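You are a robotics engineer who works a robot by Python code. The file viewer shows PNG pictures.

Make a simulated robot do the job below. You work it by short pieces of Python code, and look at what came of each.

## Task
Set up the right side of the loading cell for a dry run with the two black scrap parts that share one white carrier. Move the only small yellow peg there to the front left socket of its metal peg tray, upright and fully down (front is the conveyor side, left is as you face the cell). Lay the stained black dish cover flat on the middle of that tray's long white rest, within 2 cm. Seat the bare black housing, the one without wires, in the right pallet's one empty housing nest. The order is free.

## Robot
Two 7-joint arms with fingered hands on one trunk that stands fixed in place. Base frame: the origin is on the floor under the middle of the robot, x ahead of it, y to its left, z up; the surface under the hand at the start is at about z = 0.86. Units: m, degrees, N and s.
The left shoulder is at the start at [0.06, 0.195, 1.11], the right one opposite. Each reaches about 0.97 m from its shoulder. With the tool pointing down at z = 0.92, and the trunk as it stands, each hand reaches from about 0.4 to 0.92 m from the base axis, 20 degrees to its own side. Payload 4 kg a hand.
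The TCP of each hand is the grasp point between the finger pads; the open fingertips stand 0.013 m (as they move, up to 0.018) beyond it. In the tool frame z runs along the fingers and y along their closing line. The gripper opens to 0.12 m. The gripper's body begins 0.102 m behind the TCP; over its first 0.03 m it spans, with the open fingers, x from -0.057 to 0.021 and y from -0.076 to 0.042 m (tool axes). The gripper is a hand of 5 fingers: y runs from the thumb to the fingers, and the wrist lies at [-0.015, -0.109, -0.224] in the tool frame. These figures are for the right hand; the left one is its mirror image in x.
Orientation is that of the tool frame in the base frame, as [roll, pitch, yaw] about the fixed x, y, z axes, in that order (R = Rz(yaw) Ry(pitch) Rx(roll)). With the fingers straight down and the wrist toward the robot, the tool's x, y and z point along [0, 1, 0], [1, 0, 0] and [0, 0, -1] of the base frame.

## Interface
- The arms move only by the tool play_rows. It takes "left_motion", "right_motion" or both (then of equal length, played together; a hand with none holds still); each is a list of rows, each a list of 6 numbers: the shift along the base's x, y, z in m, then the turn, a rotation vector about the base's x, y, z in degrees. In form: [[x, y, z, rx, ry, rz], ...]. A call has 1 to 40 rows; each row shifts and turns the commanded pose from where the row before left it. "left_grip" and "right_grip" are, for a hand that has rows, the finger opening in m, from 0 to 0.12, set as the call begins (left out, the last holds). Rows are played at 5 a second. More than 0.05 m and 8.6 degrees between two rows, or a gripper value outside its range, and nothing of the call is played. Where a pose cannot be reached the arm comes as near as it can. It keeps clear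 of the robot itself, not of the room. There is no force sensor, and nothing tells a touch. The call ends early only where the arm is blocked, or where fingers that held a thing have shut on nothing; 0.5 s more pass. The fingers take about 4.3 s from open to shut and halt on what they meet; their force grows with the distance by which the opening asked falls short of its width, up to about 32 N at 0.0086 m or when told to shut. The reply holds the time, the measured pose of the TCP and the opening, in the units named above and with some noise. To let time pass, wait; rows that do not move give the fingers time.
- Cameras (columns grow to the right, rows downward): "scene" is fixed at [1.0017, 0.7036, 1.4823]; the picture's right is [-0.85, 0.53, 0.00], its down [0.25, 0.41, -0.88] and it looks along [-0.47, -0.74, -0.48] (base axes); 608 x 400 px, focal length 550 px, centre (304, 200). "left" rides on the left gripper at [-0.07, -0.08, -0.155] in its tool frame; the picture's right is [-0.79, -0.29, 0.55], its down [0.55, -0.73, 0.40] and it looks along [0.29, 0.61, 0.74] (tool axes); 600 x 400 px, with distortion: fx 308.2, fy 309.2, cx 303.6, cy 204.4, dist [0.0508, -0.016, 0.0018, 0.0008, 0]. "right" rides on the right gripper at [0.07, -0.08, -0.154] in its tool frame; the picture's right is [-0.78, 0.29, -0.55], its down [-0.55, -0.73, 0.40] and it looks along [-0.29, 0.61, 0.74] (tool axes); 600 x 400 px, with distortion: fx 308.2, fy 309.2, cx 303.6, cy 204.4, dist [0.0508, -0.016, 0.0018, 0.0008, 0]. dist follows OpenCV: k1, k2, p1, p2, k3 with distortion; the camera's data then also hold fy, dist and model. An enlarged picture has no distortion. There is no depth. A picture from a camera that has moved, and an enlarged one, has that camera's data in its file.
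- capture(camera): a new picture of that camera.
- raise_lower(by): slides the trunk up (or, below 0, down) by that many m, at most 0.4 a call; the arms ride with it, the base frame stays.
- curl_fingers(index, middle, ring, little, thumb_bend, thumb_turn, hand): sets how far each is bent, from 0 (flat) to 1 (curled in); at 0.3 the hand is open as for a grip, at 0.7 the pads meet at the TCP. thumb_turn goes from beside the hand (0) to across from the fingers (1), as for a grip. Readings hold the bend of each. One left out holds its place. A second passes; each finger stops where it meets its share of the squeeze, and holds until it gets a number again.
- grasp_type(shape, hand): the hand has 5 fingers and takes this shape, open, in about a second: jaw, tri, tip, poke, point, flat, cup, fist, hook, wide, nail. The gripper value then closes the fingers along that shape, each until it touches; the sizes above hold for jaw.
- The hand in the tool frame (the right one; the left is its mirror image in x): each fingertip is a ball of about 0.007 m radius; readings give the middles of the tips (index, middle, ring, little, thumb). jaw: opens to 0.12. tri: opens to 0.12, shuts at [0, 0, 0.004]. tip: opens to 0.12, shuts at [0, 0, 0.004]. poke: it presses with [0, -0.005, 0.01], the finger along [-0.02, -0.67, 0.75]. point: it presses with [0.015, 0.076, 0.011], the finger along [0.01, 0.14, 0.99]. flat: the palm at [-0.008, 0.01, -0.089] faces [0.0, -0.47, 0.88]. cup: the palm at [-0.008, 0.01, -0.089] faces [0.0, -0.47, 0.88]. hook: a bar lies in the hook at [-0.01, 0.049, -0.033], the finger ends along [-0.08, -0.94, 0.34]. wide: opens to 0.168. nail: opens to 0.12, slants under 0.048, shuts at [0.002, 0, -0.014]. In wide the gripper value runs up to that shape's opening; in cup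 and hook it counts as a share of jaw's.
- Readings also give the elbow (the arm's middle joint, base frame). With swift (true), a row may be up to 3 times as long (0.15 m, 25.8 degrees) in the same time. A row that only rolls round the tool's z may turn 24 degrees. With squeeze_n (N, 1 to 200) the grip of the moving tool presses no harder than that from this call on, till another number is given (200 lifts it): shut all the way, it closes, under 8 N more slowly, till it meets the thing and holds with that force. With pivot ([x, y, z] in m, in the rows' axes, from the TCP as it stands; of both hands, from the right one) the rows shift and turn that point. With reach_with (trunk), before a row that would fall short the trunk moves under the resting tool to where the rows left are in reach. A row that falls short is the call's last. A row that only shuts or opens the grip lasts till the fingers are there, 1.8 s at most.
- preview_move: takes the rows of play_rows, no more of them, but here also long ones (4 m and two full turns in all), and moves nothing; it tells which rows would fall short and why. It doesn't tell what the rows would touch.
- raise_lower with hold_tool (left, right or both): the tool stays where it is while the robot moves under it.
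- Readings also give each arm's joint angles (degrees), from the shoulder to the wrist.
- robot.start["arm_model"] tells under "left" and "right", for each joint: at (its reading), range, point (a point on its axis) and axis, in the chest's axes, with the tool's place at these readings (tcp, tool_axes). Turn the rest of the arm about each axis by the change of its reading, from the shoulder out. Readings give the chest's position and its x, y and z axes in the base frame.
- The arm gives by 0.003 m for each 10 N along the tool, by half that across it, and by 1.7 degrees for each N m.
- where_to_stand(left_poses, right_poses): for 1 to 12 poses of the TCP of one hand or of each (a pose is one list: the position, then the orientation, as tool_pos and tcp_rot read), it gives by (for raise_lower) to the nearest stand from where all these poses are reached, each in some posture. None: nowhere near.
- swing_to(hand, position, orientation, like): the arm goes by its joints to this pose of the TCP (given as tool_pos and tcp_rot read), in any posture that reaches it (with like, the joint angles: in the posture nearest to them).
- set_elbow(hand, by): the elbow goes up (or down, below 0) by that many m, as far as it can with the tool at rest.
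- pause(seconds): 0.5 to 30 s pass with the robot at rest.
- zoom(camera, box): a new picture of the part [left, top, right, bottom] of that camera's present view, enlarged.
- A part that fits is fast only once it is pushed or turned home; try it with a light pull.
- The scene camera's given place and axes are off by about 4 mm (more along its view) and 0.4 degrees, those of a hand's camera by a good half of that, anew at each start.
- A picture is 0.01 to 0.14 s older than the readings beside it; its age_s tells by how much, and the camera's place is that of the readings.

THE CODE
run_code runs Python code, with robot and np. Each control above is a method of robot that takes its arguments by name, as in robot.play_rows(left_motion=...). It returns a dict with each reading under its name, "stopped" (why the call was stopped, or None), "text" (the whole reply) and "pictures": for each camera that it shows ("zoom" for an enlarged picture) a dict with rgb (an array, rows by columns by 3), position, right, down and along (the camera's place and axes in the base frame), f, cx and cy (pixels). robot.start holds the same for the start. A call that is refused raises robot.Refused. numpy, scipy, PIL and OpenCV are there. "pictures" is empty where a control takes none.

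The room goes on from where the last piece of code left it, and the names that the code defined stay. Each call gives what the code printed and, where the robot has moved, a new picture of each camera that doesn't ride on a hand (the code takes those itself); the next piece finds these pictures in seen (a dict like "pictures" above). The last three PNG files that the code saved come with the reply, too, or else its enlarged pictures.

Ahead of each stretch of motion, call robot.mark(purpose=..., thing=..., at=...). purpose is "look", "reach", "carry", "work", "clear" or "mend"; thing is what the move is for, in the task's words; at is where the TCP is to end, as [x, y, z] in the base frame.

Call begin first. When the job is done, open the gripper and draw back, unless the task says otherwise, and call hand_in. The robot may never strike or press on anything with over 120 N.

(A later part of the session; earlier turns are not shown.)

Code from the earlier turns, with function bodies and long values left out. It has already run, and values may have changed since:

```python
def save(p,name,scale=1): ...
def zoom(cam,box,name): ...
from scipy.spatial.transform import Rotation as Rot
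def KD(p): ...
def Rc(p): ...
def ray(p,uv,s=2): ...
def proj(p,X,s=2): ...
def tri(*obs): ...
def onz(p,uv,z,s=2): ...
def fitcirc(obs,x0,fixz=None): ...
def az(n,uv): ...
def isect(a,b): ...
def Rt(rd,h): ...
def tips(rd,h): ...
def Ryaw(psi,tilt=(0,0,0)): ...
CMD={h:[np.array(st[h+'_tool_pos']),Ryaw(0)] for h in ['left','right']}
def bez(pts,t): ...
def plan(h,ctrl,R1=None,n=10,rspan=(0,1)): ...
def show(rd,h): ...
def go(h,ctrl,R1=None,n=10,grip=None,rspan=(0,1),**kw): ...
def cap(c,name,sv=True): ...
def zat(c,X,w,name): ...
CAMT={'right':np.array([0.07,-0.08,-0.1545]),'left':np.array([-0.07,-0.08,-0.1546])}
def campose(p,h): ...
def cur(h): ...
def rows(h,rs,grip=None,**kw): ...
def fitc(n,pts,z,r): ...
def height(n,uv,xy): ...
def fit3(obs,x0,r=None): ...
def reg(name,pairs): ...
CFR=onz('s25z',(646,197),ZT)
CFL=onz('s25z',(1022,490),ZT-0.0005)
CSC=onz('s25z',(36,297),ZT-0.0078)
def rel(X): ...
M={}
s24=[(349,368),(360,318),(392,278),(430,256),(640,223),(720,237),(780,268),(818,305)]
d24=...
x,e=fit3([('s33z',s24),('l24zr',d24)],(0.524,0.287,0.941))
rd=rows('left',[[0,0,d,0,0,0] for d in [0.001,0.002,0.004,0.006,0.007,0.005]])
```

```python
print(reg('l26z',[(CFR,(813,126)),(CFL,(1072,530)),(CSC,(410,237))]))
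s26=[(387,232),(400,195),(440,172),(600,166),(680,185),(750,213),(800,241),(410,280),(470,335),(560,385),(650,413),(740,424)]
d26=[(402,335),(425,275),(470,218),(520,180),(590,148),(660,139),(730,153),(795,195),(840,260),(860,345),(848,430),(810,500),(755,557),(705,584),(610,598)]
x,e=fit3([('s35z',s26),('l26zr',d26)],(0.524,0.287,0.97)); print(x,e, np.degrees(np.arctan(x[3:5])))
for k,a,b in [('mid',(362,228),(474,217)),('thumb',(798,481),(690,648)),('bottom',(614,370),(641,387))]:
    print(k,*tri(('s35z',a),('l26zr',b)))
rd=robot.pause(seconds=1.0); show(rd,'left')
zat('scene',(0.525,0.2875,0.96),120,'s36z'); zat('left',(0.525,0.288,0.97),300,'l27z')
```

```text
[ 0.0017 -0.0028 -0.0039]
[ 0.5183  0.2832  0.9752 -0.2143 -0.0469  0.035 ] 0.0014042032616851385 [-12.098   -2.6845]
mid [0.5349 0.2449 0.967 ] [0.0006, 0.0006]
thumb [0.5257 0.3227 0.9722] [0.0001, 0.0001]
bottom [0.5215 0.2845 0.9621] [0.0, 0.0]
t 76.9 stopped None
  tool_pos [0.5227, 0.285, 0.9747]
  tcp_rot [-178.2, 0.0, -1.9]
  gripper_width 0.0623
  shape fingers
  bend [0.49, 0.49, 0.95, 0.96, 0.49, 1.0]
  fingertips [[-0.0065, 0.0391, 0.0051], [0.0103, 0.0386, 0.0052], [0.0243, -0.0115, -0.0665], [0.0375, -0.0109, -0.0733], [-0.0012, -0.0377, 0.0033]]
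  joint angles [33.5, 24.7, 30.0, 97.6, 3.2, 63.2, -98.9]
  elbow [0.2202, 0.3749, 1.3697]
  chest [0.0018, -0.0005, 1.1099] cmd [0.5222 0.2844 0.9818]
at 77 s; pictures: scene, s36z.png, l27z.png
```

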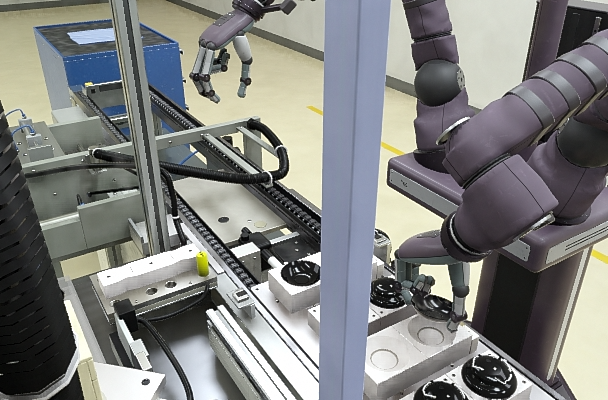

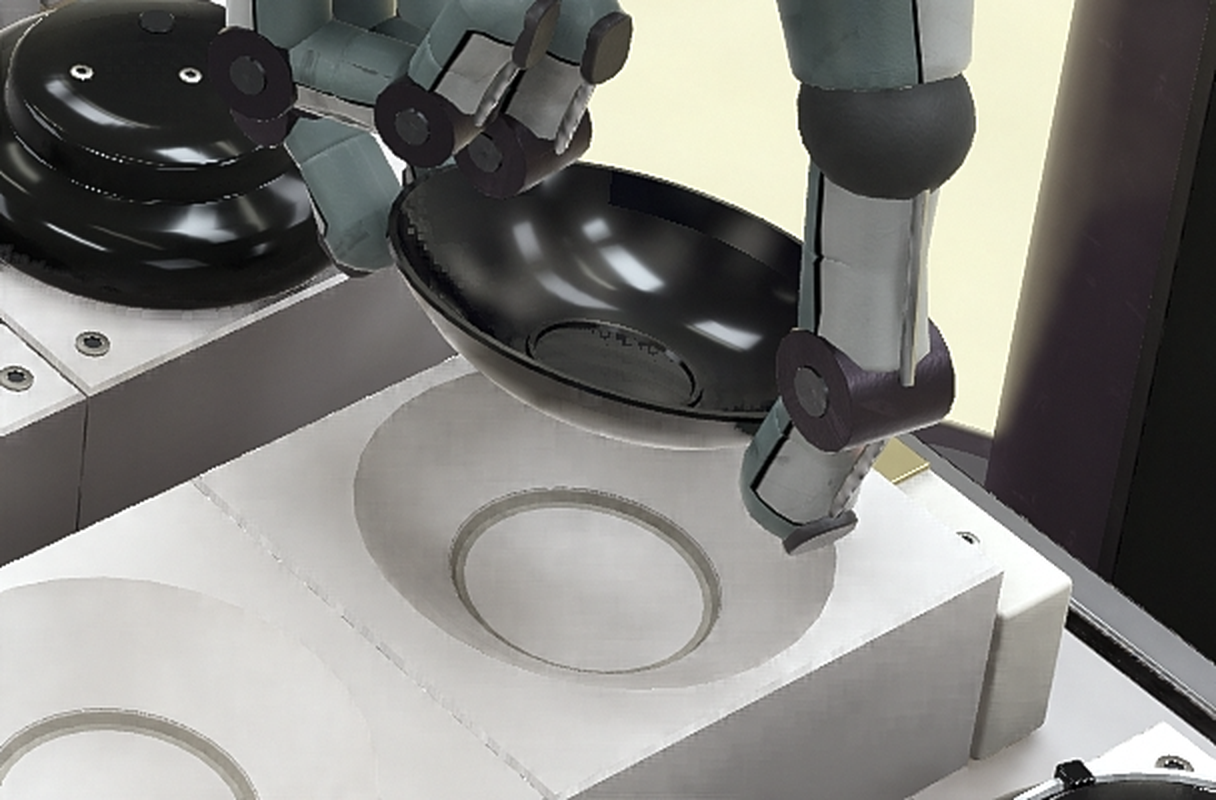

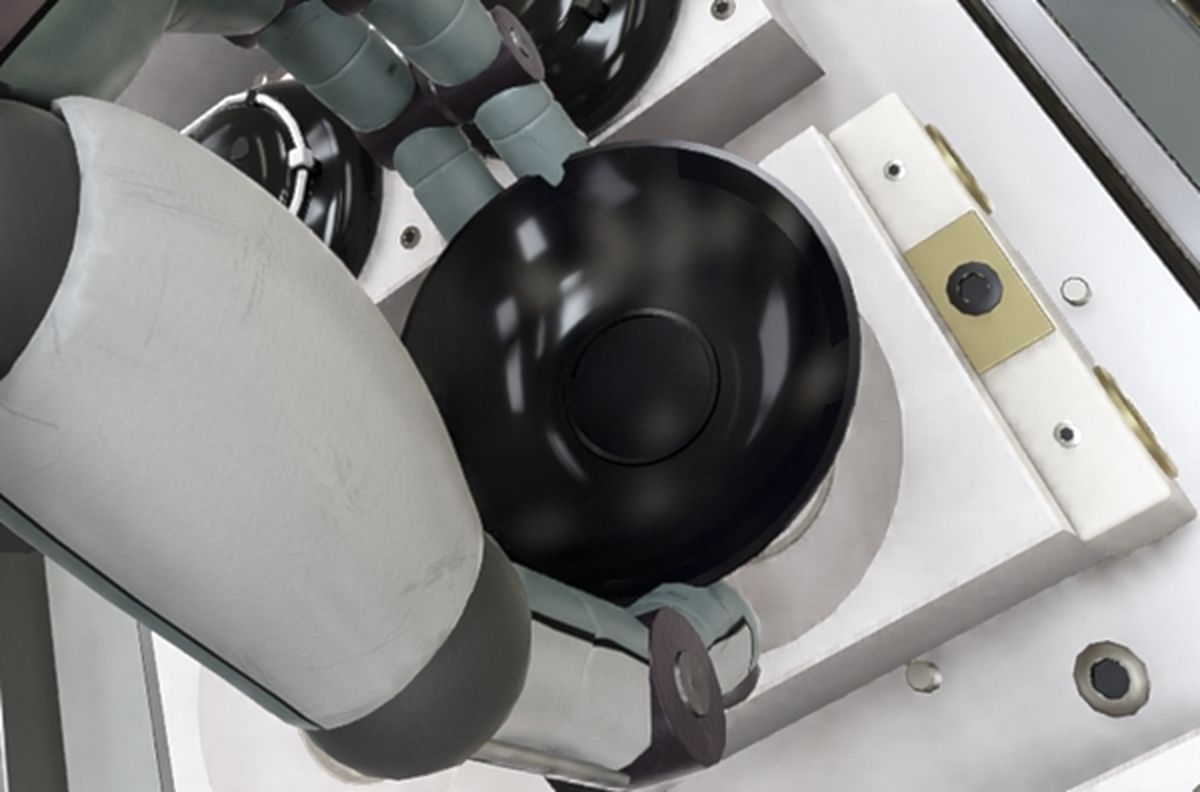

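```python
tcp=np.array([0.5228,0.285,0.9748]); Rn=Rot.from_euler('xyz',[-178.2,0,-1.9],degrees=True)
n=np.array([-0.225,-0.06,1]);n/=np.linalg.norm(n)
ax=np.cross(n,[0,0,1]); Rl=Rot.from_rotvec(ax/np.linalg.norm(ax)*np.arcsin(np.linalg.norm(ax)))
bot=np.array([0.5215,0.2845,0.9621])-0.002*n
botT=Rn.inv().apply(bot-tcp); nT=Rn.inv().apply(n)
Rf=Rot.from_euler('z',57,degrees=True)*Rot.from_euler('x',-3,degrees=True)*Rl*Rn
goal=np.array([0.8157,-0.078,0.9445]); tf=goal-Rf.apply(botT); print(tf,Rf.as_euler('xyz',degrees=True))
for v in [(0.5349,0.2449,0.967),(0.5257,0.3227,0.9722)]: print(tf+Rf.apply(Rn.inv().apply(np.array(v)-tcp)))
print('wrist',tf+Rf.apply([0.015,-0.109,-0.224]),'cam',tf+Rf.apply(CAMT['left']),'little',tf+Rf.apply([0.045,0.03,-0.04]))
CMD['left']=[tcp,Rn]
ctrl=[tcp+[0.01,-0.015,0.075],tf+[-0.03,0.04,0.09],tf+[0,0,0.012]]
rs,pos,_=plan('left',ctrl,R1=Rf,n=22,rspan=(0.05,0.9)); print(pos)
print(robot.preview_move(left_motion=rs.tolist()+[[0,0,-0.014,0,0,0]])['text'])
for uv in [(10,230),(80,450),(150,680)]:
    o,d=ray('scene0',uv); print('tower edge',[o+d*(y-o[1])/d[1] for y in (0.35,0.2,0.05)])
```

```text
[ 0.8163 -0.0735  0.9585] [174.8734  12.3985  54.0133]
[ 0.8562 -0.0871  0.9527]
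[ 0.7862 -0.0516  0.9511]
wrist [0.7477 0.0509 1.1636] cam [ 0.719  -0.0484  1.1169] little [ 0.8687 -0.046   0.9903]
[[ 0.5228  0.285   0.9748]
 [ 0.5233  0.2843  0.9776]
 [ 0.5258  0.281   0.985 ]
 [ 0.5319  0.2733  0.9942]
 [ 0.5417  0.2612  1.0031]
 [ 0.5546  0.2454  1.0108]
 [ 0.57    0.2266  1.0172]
 [ 0.5875  0.2054  1.0223]
 [ 0.6065  0.1823  1.0261]
 [ 0.6267  0.1579  1.0286]
 [ 0.6476  0.1325  1.0299]
 [ 0.6689  0.1067  1.0299]
 [ 0.6902  0.081   1.0286]
 [ 0.7111  0.0556  1.0262]
 [ 0.7312  0.0313  1.0225]
 [ 0.7501  0.0083  1.0176]
 [ 0.7674 -0.0128  1.0115]
 [ 0.7826 -0.0314  1.0043]
 [ 0.7954 -0.0471  0.9962]
 [ 0.8052 -0.0594  0.9875]
 [ 0.8118 -0.0677  0.9792]
 [ 0.8152 -0.0722  0.9729]
 [ 0.8163 -0.0735  0.9705]]
every row is in reach
left fingertips at the last pose, as now bent (base frame): [[0.843, -0.102, 0.956], [0.853, -0.088, 0.952], [0.823, -0.033, 1.014], [0.831, -0.022, 1.018], [0.783, -0.053, 0.949]]
tower edge [array([0.9878, 0.35  , 1.3714]), array([0.9819, 0.2   , 1.3244]), array([0.976 , 0.05  , 1.2773])]
tower edge [array([0.985, 0.35 , 1.295]), array([0.9779, 0.2   , 1.2156]), array([0.9709, 0.05  , 1.1361])]
tower edge [array([0.9824, 0.35  , 1.1938]), array([0.9742, 0.2   , 1.0714]), array([0.966 , 0.05  , 0.9491])]
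at 77 s; pictures: scene
```

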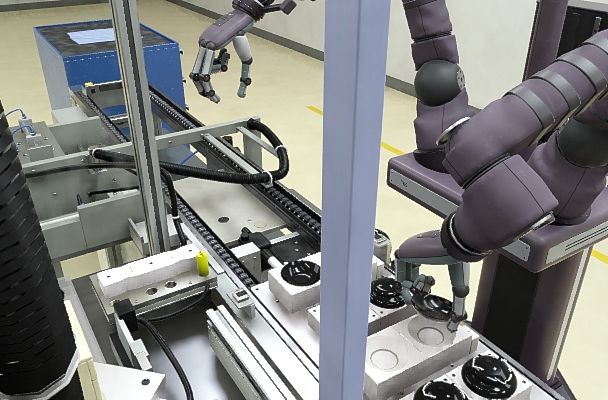

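```python
robot.mark(purpose='carry',thing='stained black dish cover',at=[round(float(v),4) for v in tf])
rd=go('left',ctrl,R1=Rf,n=22,rspan=(0.05,0.9)); rdL28=rd
zat('scene',(0.81,-0.078,0.96),135,'s37z'); zat('left',(0.816,-0.078,0.96),330,'l28z'); zat('right',(0.81,-0.078,0.955),180,'r9z')
```

```text
t 81.9 stopped None
  tool_pos [0.8154, -0.0743, 0.9697]
  tcp_rot [174.9, 12.2, 53.8]
  gripper_width 0.0623
  shape fingers
  bend [0.49, 0.49, 0.95, 0.96, 0.49, 1.0]
  fingertips [[-0.0065, 0.0391, 0.0051], [0.0103, 0.0386, 0.0052], [0.0243, -0.0115, -0.0665], [0.0375, -0.0109, -0.0733], [-0.0012, -0.0377, 0.0033]]
  joint angles [-13.8, 71.6, 15.2, 35.1, -10.9, 43.9, -15.8]
  elbow [0.393, 0.1386, 1.2118]
  chest [0.0027, 0.0001, 1.1087] cmd [ 0.8163 -0.0735  0.9705]
at 82 s; pictures: scene, s37z.png, l28z.png, r9z.png
```

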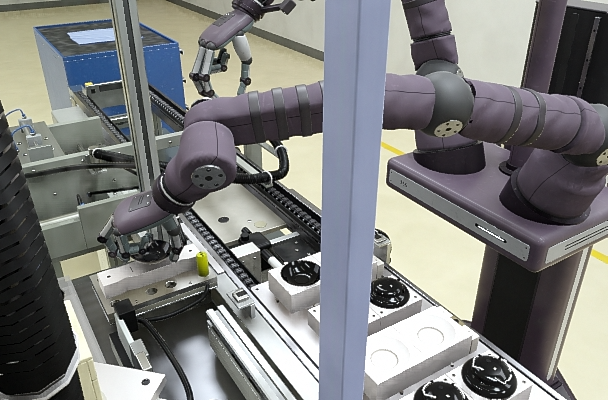

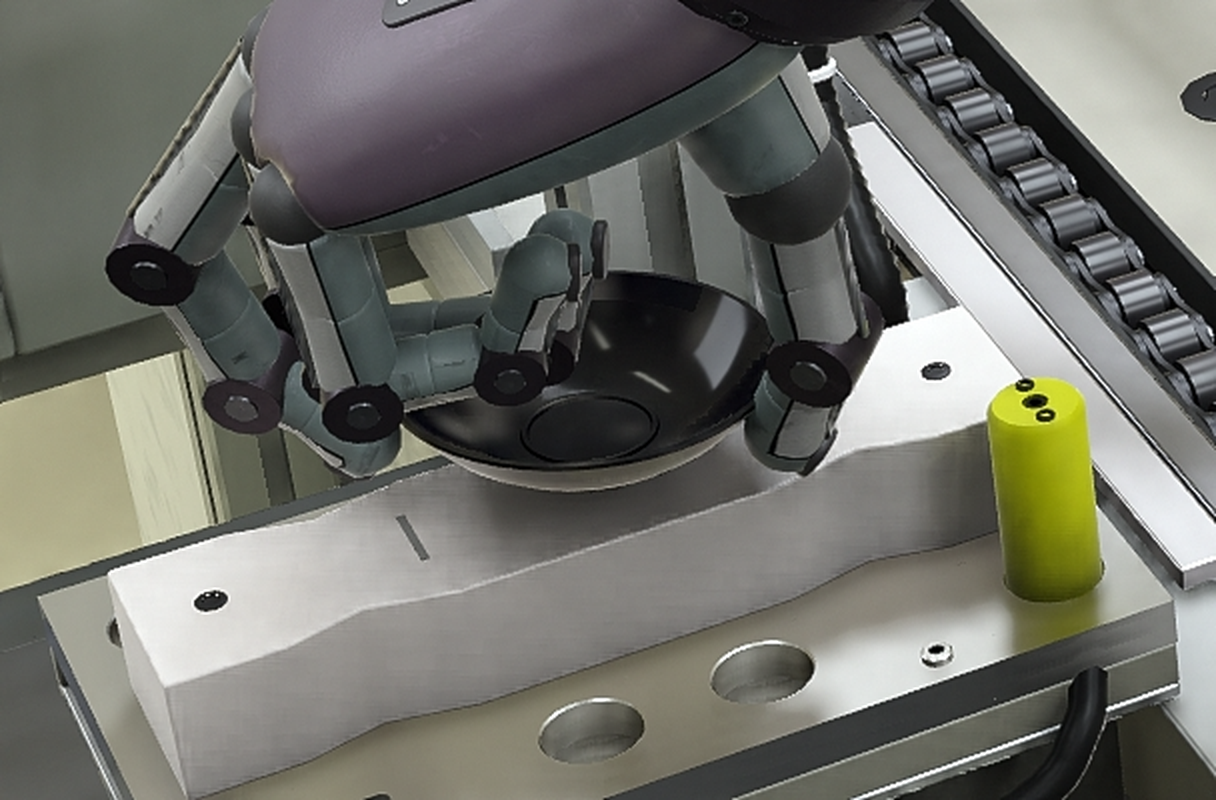

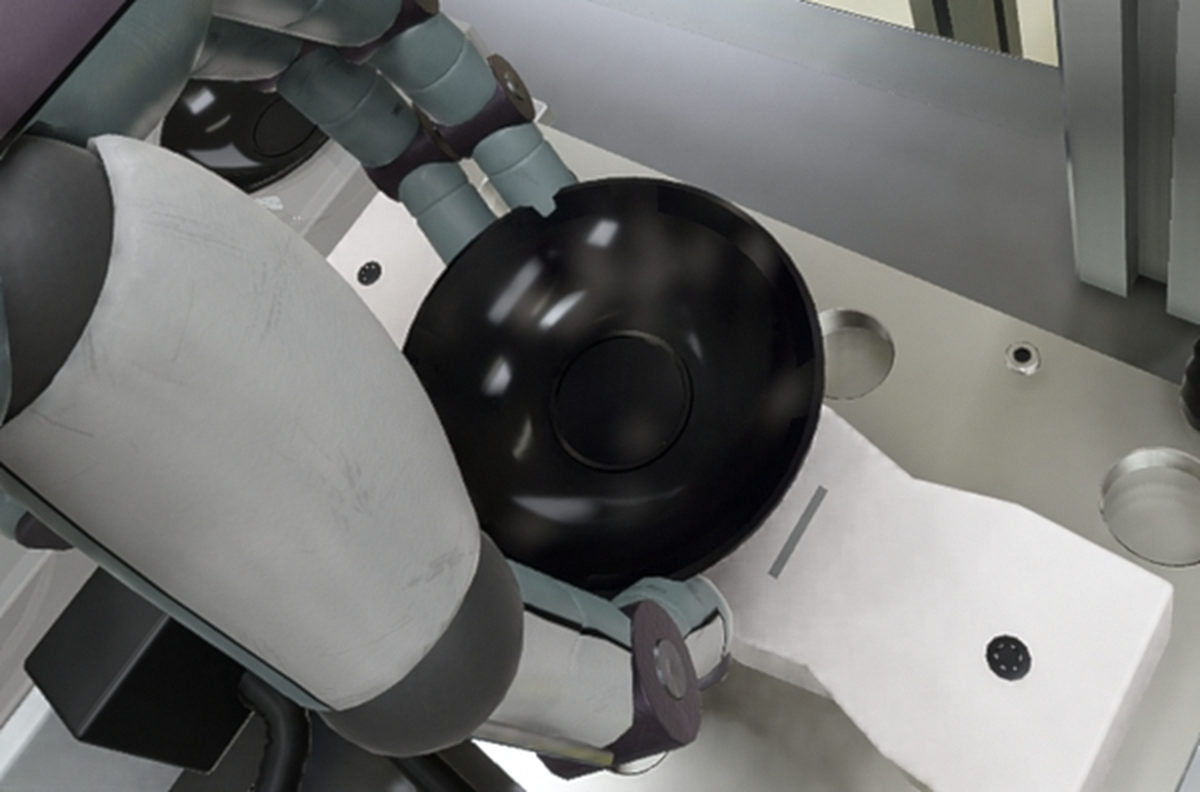

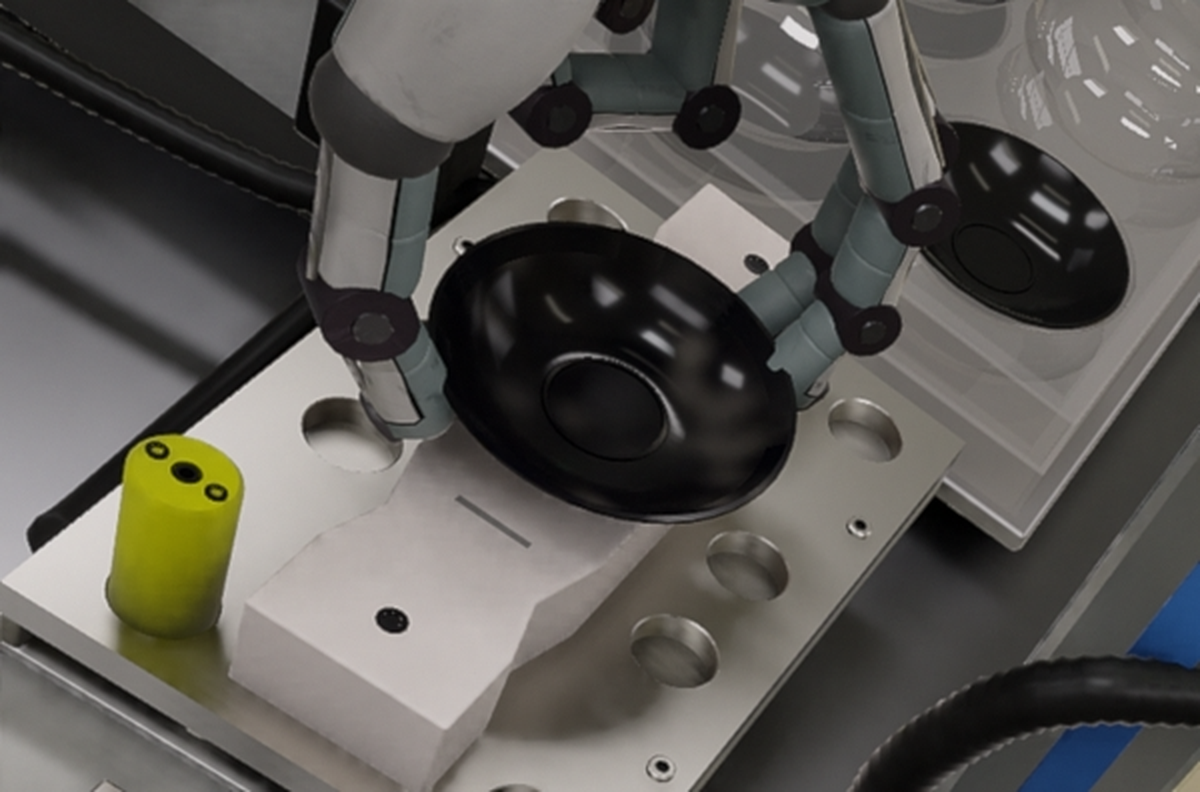

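```python
V=['s37z','l28z','r9z']
Q={}
for k,uv in {'F':[(935,371),(1008,657),(391,620)],'B':[(210,600),(369,272),(757,264)],'bot':[(589,428),(621,400),(604,408)],'thumb':[(790,428),(667,637),(408,394)]}.items():
    Q[k],e=tri(*zip(V,uv)); print(k,Q[k],e)
mid=(Q['F']+Q['B'])/2; print('rest',mid,'dish-rest',Q['bot']-mid)
print('middle',tri(('s37z',(369,443)),('l28z',(472,243))))
rr=[(429,320),(450,265),(500,232),(565,222),(640,237),(700,267),(745,305),(795,420),(778,475),(730,512),(670,524),(600,513),(530,483),(470,430)]
ll=[(404,350),(425,298),(468,243),(512,210),(590,182),(640,177),(705,191),(762,228),(805,290),(824,365),(812,440),(776,505),(725,558)]
print(fit3([('r9z',rr),('l28z',ll)],(0.815,-0.078,0.97)))
```

```text
F [ 0.7463 -0.0783  0.9444] [0.0011, 0.0018, 0.0023]
B [ 0.8872 -0.0781  0.9453] [0.0002, 0.0033, 0.0034]
bot [ 0.8138 -0.0802  0.9547] [0.0008, 0.0024, 0.0029]
thumb [ 0.7837 -0.0538  0.9587] [0.001, 0.0025, 0.0026]
rest [ 0.8167 -0.0782  0.9448] dish-rest [-0.0029 -0.002   0.0098]
middle (array([ 0.8542, -0.0886,  0.9639]), [0.0026, 0.0026])
(array([ 0.8184, -0.0798,  0.9606, -0.0958,  0.0957,  0.0376]), np.float64(0.005248081114528479))
at 82 s; pictures: none, as the robot has not moved
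```

```python
RF=onz('s37z',(935,371),0.9445); RB=onz('s37z',(210,600),0.9445); RM=(RF+RB)/2; print(RF,RB)
print(reg('l28z',[(RF,(1008,657)),(RB,(369,272))]),reg('r9z',[(RF,(391,620)),(RB,(757,264))]))
V=['s37z','l28zr','r9zr']
for k,uv in {'bot':[(589,428),(621,400),(604,408)],'thumb':[(790,428),(667,637),(408,394)],'mid':[(369,443),(472,243)]}.items():
    X,e=tri(*zip(V,uv)); print(k,X-RM,e)
x,e=fit3([('r9zr',rr),('l28zr',ll),('s37z',[(620,271),(690,279),(750,303),(420,438),(470,461),(550,471),(640,462),(710,437)])],(0.815,-0.078,0.97)); print(x[:3]-RM,x[3:],e)
```

```text
[ 0.7461 -0.0799  0.9445] [ 0.8868 -0.0796  0.9445]
[-0.0012 -0.0021 -0.0047] [ 0.0012 -0.0021  0.0023]
bot [-0.0031 -0.002   0.0098] [0.0004, 0.0004, 0.0002]
thumb [-0.0332  0.0242  0.0141] [0.0001, 0.0006, 0.0006]
mid [ 0.0364 -0.0113  0.0165] [0.0014, 0.0014]
[-0.004  -0.0022  0.0232] [-0.0687 -0.0095  0.0358] 0.0006170764107495882
at 82 s; pictures: none, as the robot has not moved
```

```python
rd=rows('left',[[0.0012,0.0008,-0.0012,0,0.6,0],[0.0014,0.0009,-0.0022,0,0.7,0],[0.0005,0.0003,-0.002,0,0.3,0],[0,0,-0.0015,0,0,0],[0,0,-0.001,0,0,0]],pivot=[0,-0.004,-0.014])
zat('scene',(0.81,-0.078,0.96),135,'s38z'); zat('left',(0.816,-0.078,0.955),330,'l29z'); zat('right',(0.81,-0.078,0.955),180,'r10z')
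```

```text
t 84.1 stopped None
  tool_pos [0.8174, -0.0702, 0.9624]
  tcp_rot [175.9, 13.3, 54.1]
  gripper_width 0.0623
  shape fingers
  bend [0.49, 0.5, 0.95, 0.96, 0.49, 1.0]
  fingertips [[-0.0065, 0.0391, 0.0051], [0.0108, 0.0378, 0.0039], [0.0243, -0.0115, -0.0665], [0.0375, -0.0109, -0.0733], [-0.0012, -0.0377, 0.0033]]
  joint angles [-13.4, 75.2, 17.3, 28.5, -12.0, 48.2, -16.4]
  elbow [0.3995, 0.1249, 1.192]
  chest [0.0026, 0.0001, 1.1087] cmd [ 0.8194 -0.0715  0.9626]
at 85 s; pictures: scene, s38z.png, l29z.png, r10z.png
```

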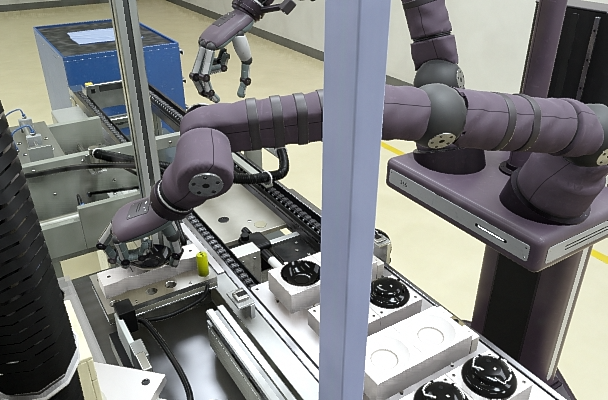

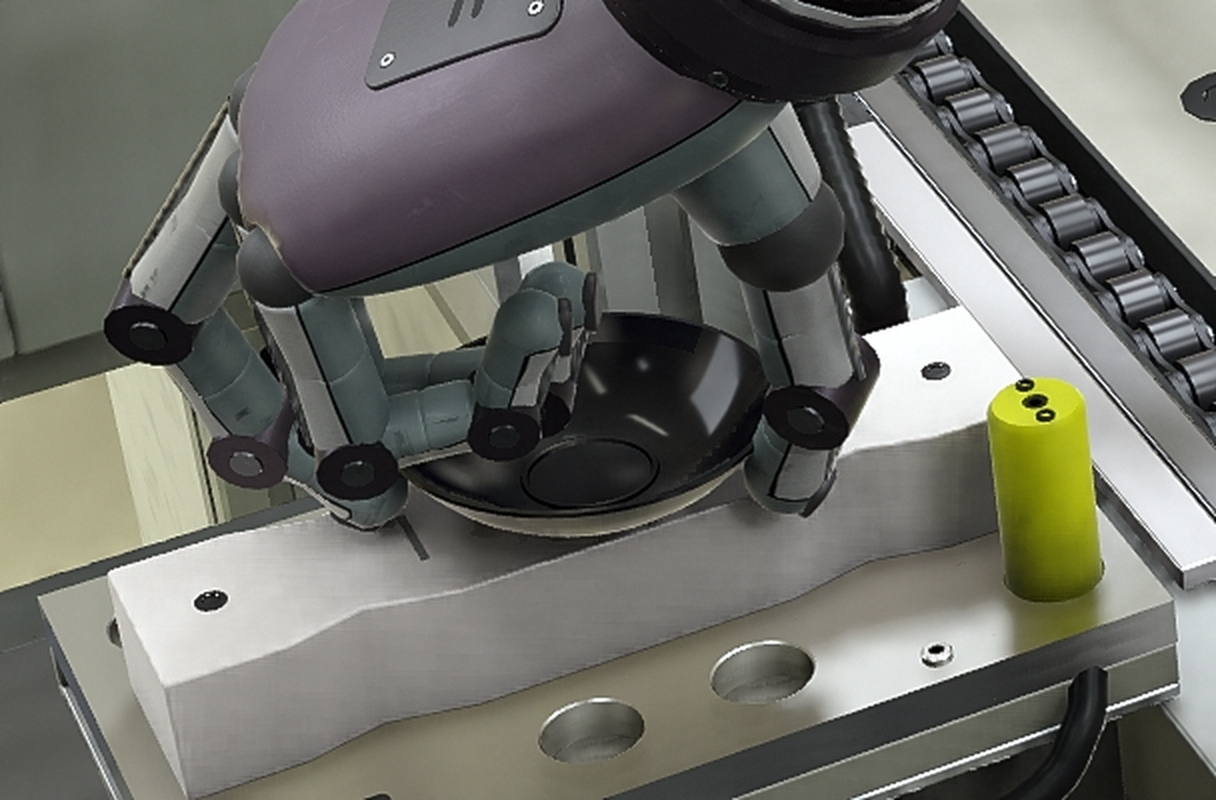

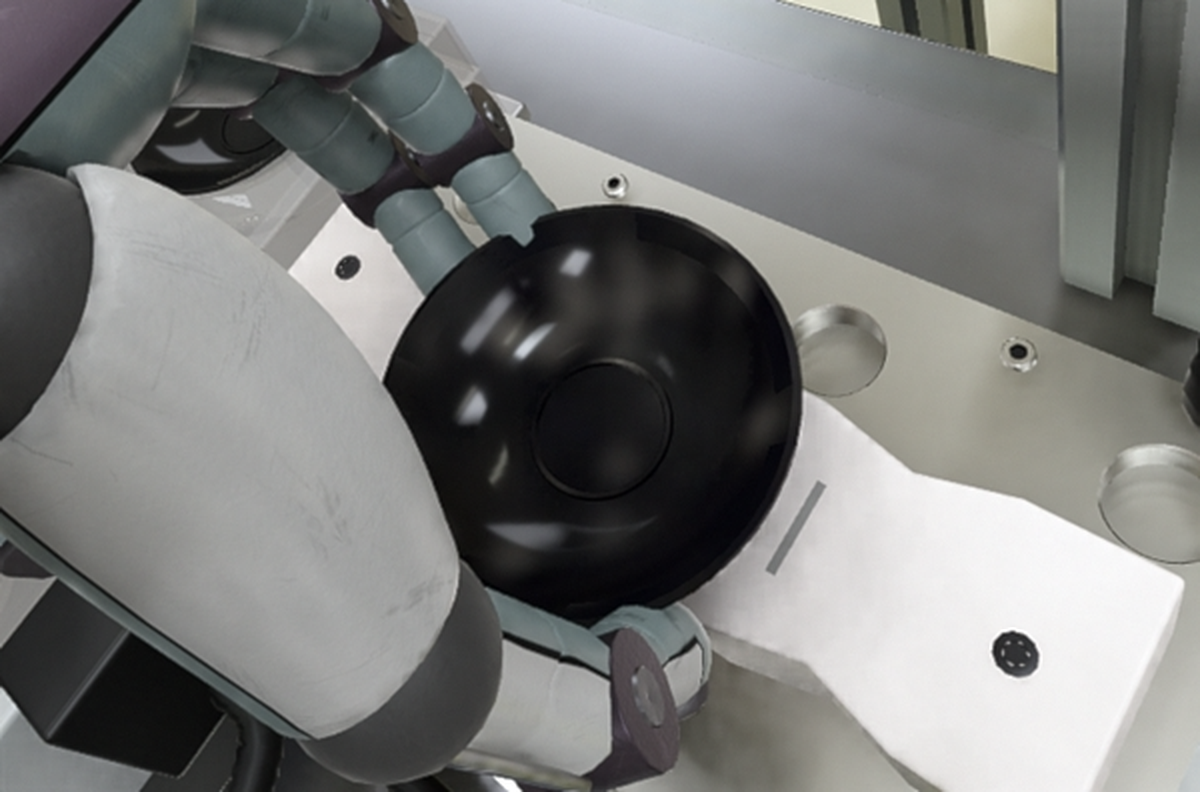

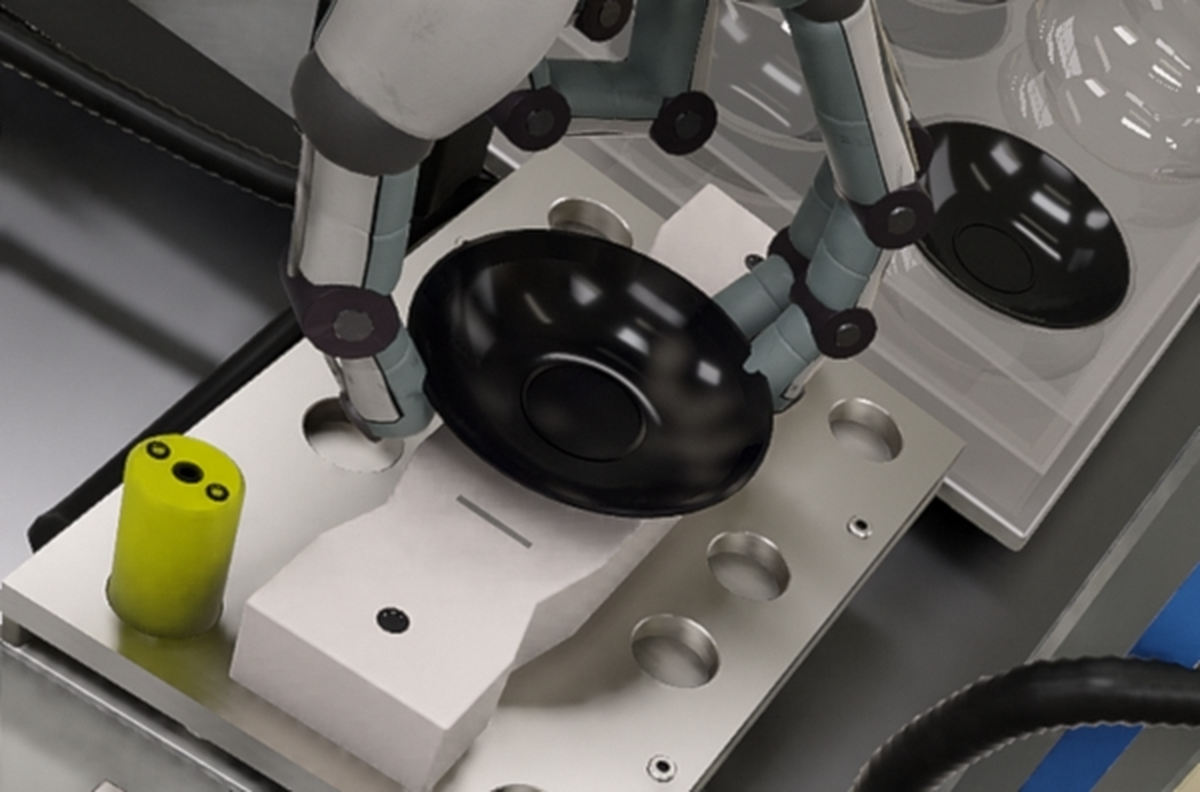

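```python
print(reg('l29z',[(RF,(1016,654)),(RB,(347,267))]),reg('r10z',[(RF,(392,620)),(RB,(758,264))]))
V=['s38z','l29zr','r10zr']
B,e=tri(*zip(V,[(591,472),(602,429),(583,409)])); print('bot',B-RM,e)
X,e=tri(*zip(V,[(789,470),(645,664),(389,394)])); print('thumb',X-RM,e)
if (B-RM)[2]<0.003:
    robot.mark(purpose='clear',thing='stained black dish cover',at=[0.62,0.17,1.14])
    rd=rows('left',[[0]*6],grip=0.09)
    zat('scene',(0.81,-0.078,0.96),135,'s39z'); zat('left',(0.816,-0.078,0.955),330,'l30z'); zat('right',(0.81,-0.078,0.955),180,'r11z')
```

```text
[-0.0003 -0.0029 -0.005 ] [ 0.0012 -0.0022  0.0023]
bot [-0.0012  0.0026  0.0031] [0.0005, 0.0006, 0.0002]
thumb [-0.0308  0.0287  0.008 ] [0.0003, 0.0007, 0.0006]
at 85 s; pictures: none, as the robot has not moved
```

```python
rd=rows('left',[[0.0008,-0.0018,-0.0003,0,0,0],[0,0,-0.0009,0,0,0]])
robot.mark(purpose='clear',thing='stained black dish cover',at=[0.62,0.17,1.14])
rd=rows('left',[[0]*6],grip=0.09)
zat('scene',(0.81,-0.078,0.96),135,'s39z'); zat('left',(0.816,-0.078,0.955),330,'l30z'); zat('right',(0.81,-0.078,0.955),180,'r11z')
```

```text
t 85.6 stopped None
  tool_pos [0.8209, -0.0732, 0.9621]
  tcp_rot [175.7, 13.3, 54.1]
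  gripper_width 0.0626
  shape fingers
  bend [0.49, 0.5, 0.95, 0.96, 0.49, 1.0]
  fingertips [[-0.0065, 0.0391, 0.0051], [0.0118, 0.0367, 0.0048], [0.0243, -0.0115, -0.0665], [0.0375, -0.0109, -0.0733], [-0.0012, -0.0377, 0.0033]]
  joint angles [-13.7, 76.4, 17.9, 26.3, -12.6, 49.1, -16.5]
  elbow [0.3991, 0.1233, 1.1886]
  chest [0.0026, 0.0, 1.1087] cmd [ 0.8202 -0.0733  0.9614]
t 86.9 stopped None
  tool_pos [0.8191, -0.0737, 0.9601]
  tcp_rot [176.0, 13.3, 54.1]
  gripper_width 0.0896
  shape tri
  bend [0.4, 0.39, 0.95, 0.96, 0.4, 0.99]
  fingertips [[-0.0094, 0.0519, 0.0048], [0.0092, 0.0519, 0.0043], [0.0243, -0.0115, -0.0665], [0.0375, -0.0109, -0.0733], [-0.001, -0.0528, 0.0037]]
  joint angles [-13.7, 76.5, 17.9, 26.1, -12.7, 49.4, -16.4]
  elbow [0.3954, 0.1263, 1.1869]
  chest [0.0027, 0.0, 1.1087] cmd [ 0.8202 -0.0733  0.9614]
at 87 s; pictures: scene, s39z.png, l30z.png, r11z.png
```

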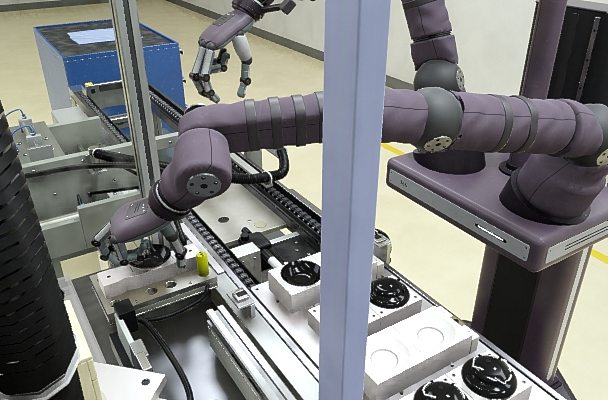

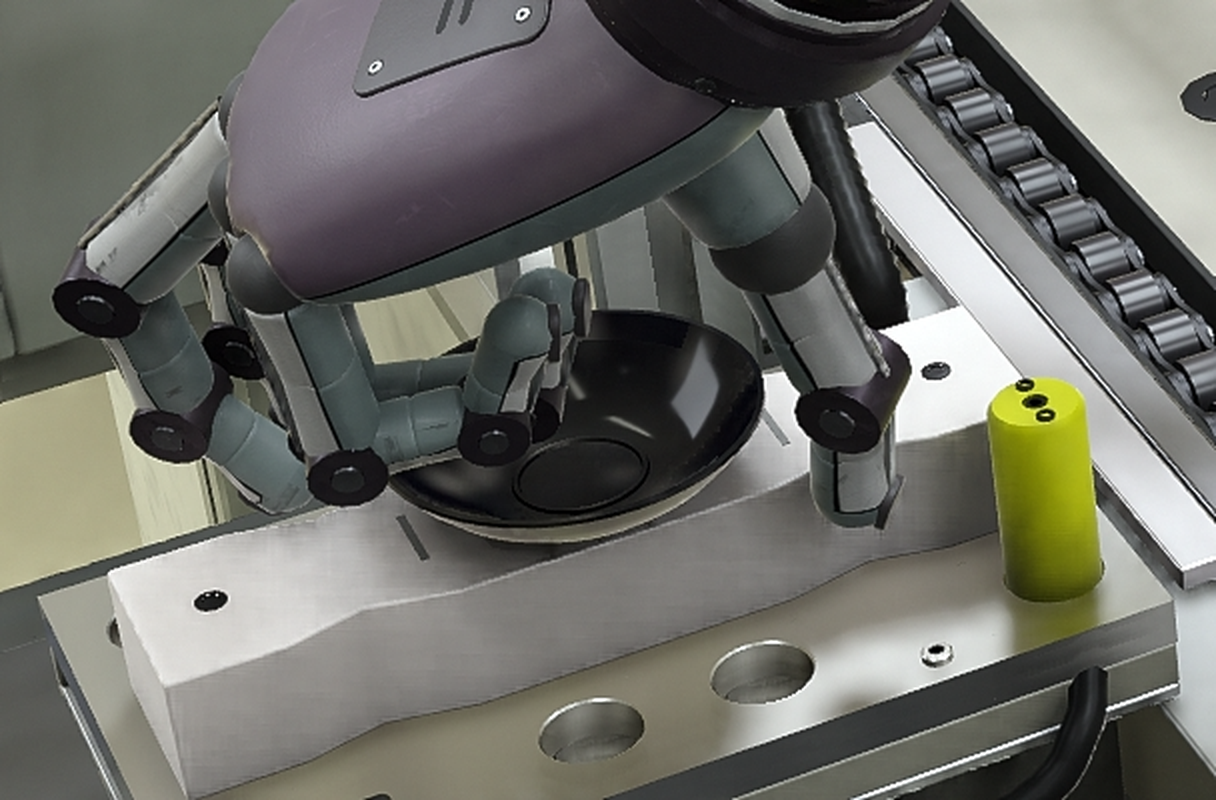

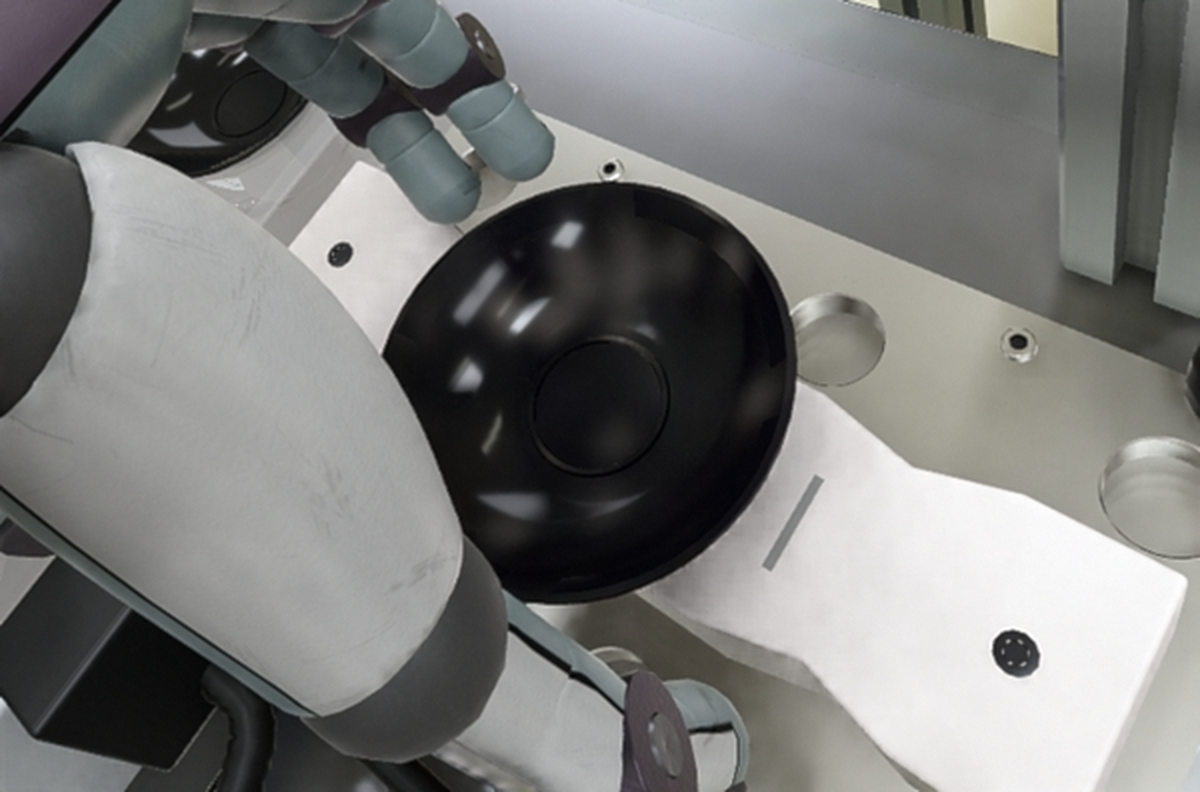

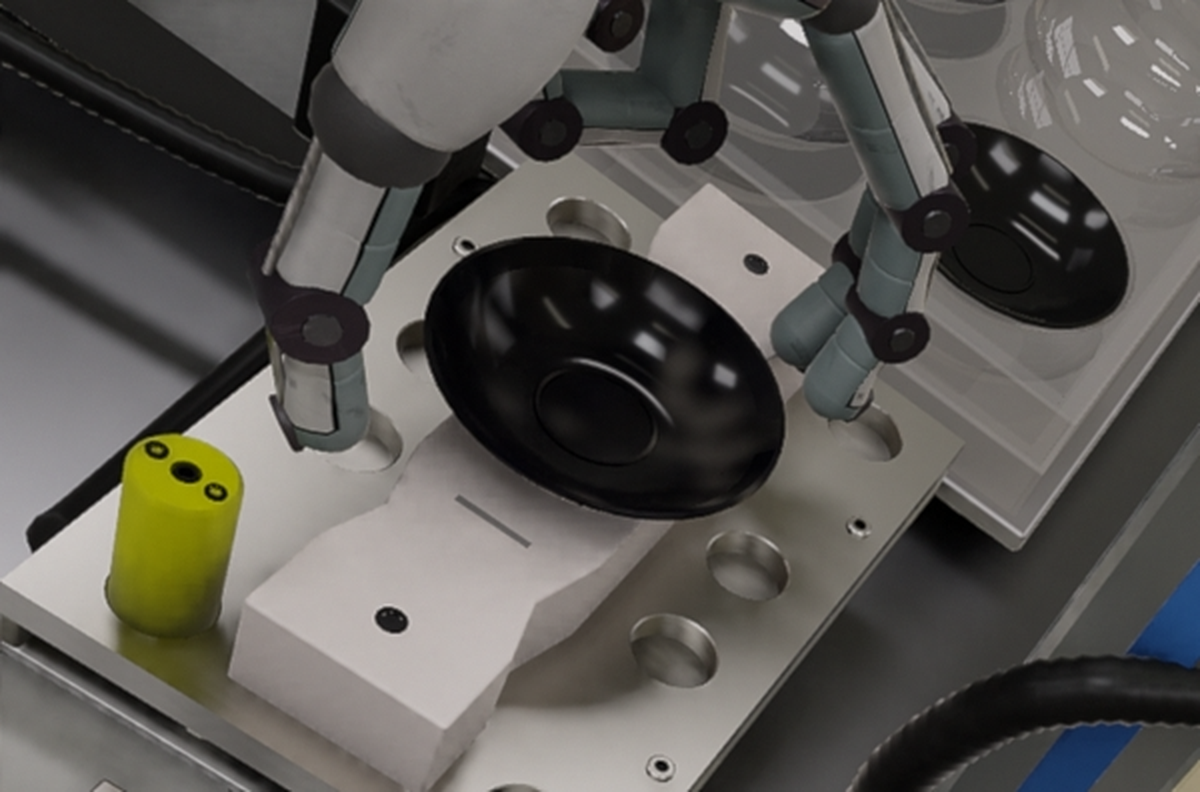

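```python
robot.mark(purpose='clear',thing='stained black dish cover',at=[0.56,0.22,1.12])
CMD['left']=[np.array([0.8195,-0.0735,0.9605]),Rot.from_euler('xyz',[176,13.3,54.1],degrees=True)]
ctrl=[(0.8195,-0.0735,1.04),(0.81,-0.06,1.10),(0.70,0.07,1.12),(0.56,0.22,1.12)]
rs,pos,_=plan('left',ctrl,R1=Ryaw(-20),n=17,rspan=(0.2,1)); print(pos[:6])
pv=robot.preview_move(left_motion=rs.tolist())['text']; print(pv)
if pv.startswith('every row'):
    rd=go('left',ctrl,R1=Ryaw(-20),n=17,rspan=(0.2,1))
zat('scene',(0.81,-0.078,0.96),135,'s40z'); zat('left',(0.55,0.21,0.94),240,'l31z'); zat('right',(0.81,-0.078,0.955),180,'r12z')
```

```text
[[ 0.8195 -0.0735  0.9605]
 [ 0.8195 -0.0735  0.9652]
 [ 0.8192 -0.0731  0.9787]
 [ 0.8178 -0.0713  0.9995]
 [ 0.8128 -0.0651  1.0256]
 [ 0.801  -0.0508  1.0521]]
every row is in reach
left fingertips at the last pose, as now bent (base frame): [[0.605, 0.194, 1.115], [0.613, 0.211, 1.116], [0.558, 0.246, 1.187], [0.562, 0.258, 1.194], [0.51, 0.238, 1.117]]
t 91.5 stopped None
  tool_pos [0.5596, 0.2205, 1.121]
  tcp_rot [-179.8, 0.2, 69.9]
  gripper_width 0.0895
  shape tri
  bend [0.4, 0.4, 0.95, 0.96, 0.4, 0.99]
  fingertips [[-0.0094, 0.0519, 0.0048], [0.0082, 0.0523, 0.0051], [0.0243, -0.0115, -0.0665], [0.0375, -0.0109, -0.0733], [-0.001, -0.0528, 0.0037]]
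  joint angles [-16.6, 2.6, -6.9, 113.4, -18.6, 32.0, -3.4]
  elbow [0.1114, 0.3034, 1.4451]
  chest [0.0011, 0.0005, 1.1104] cmd [0.56 0.22 1.12]
at 92 s; pictures: scene, s40z.png, l31z.png, r12z.png
```

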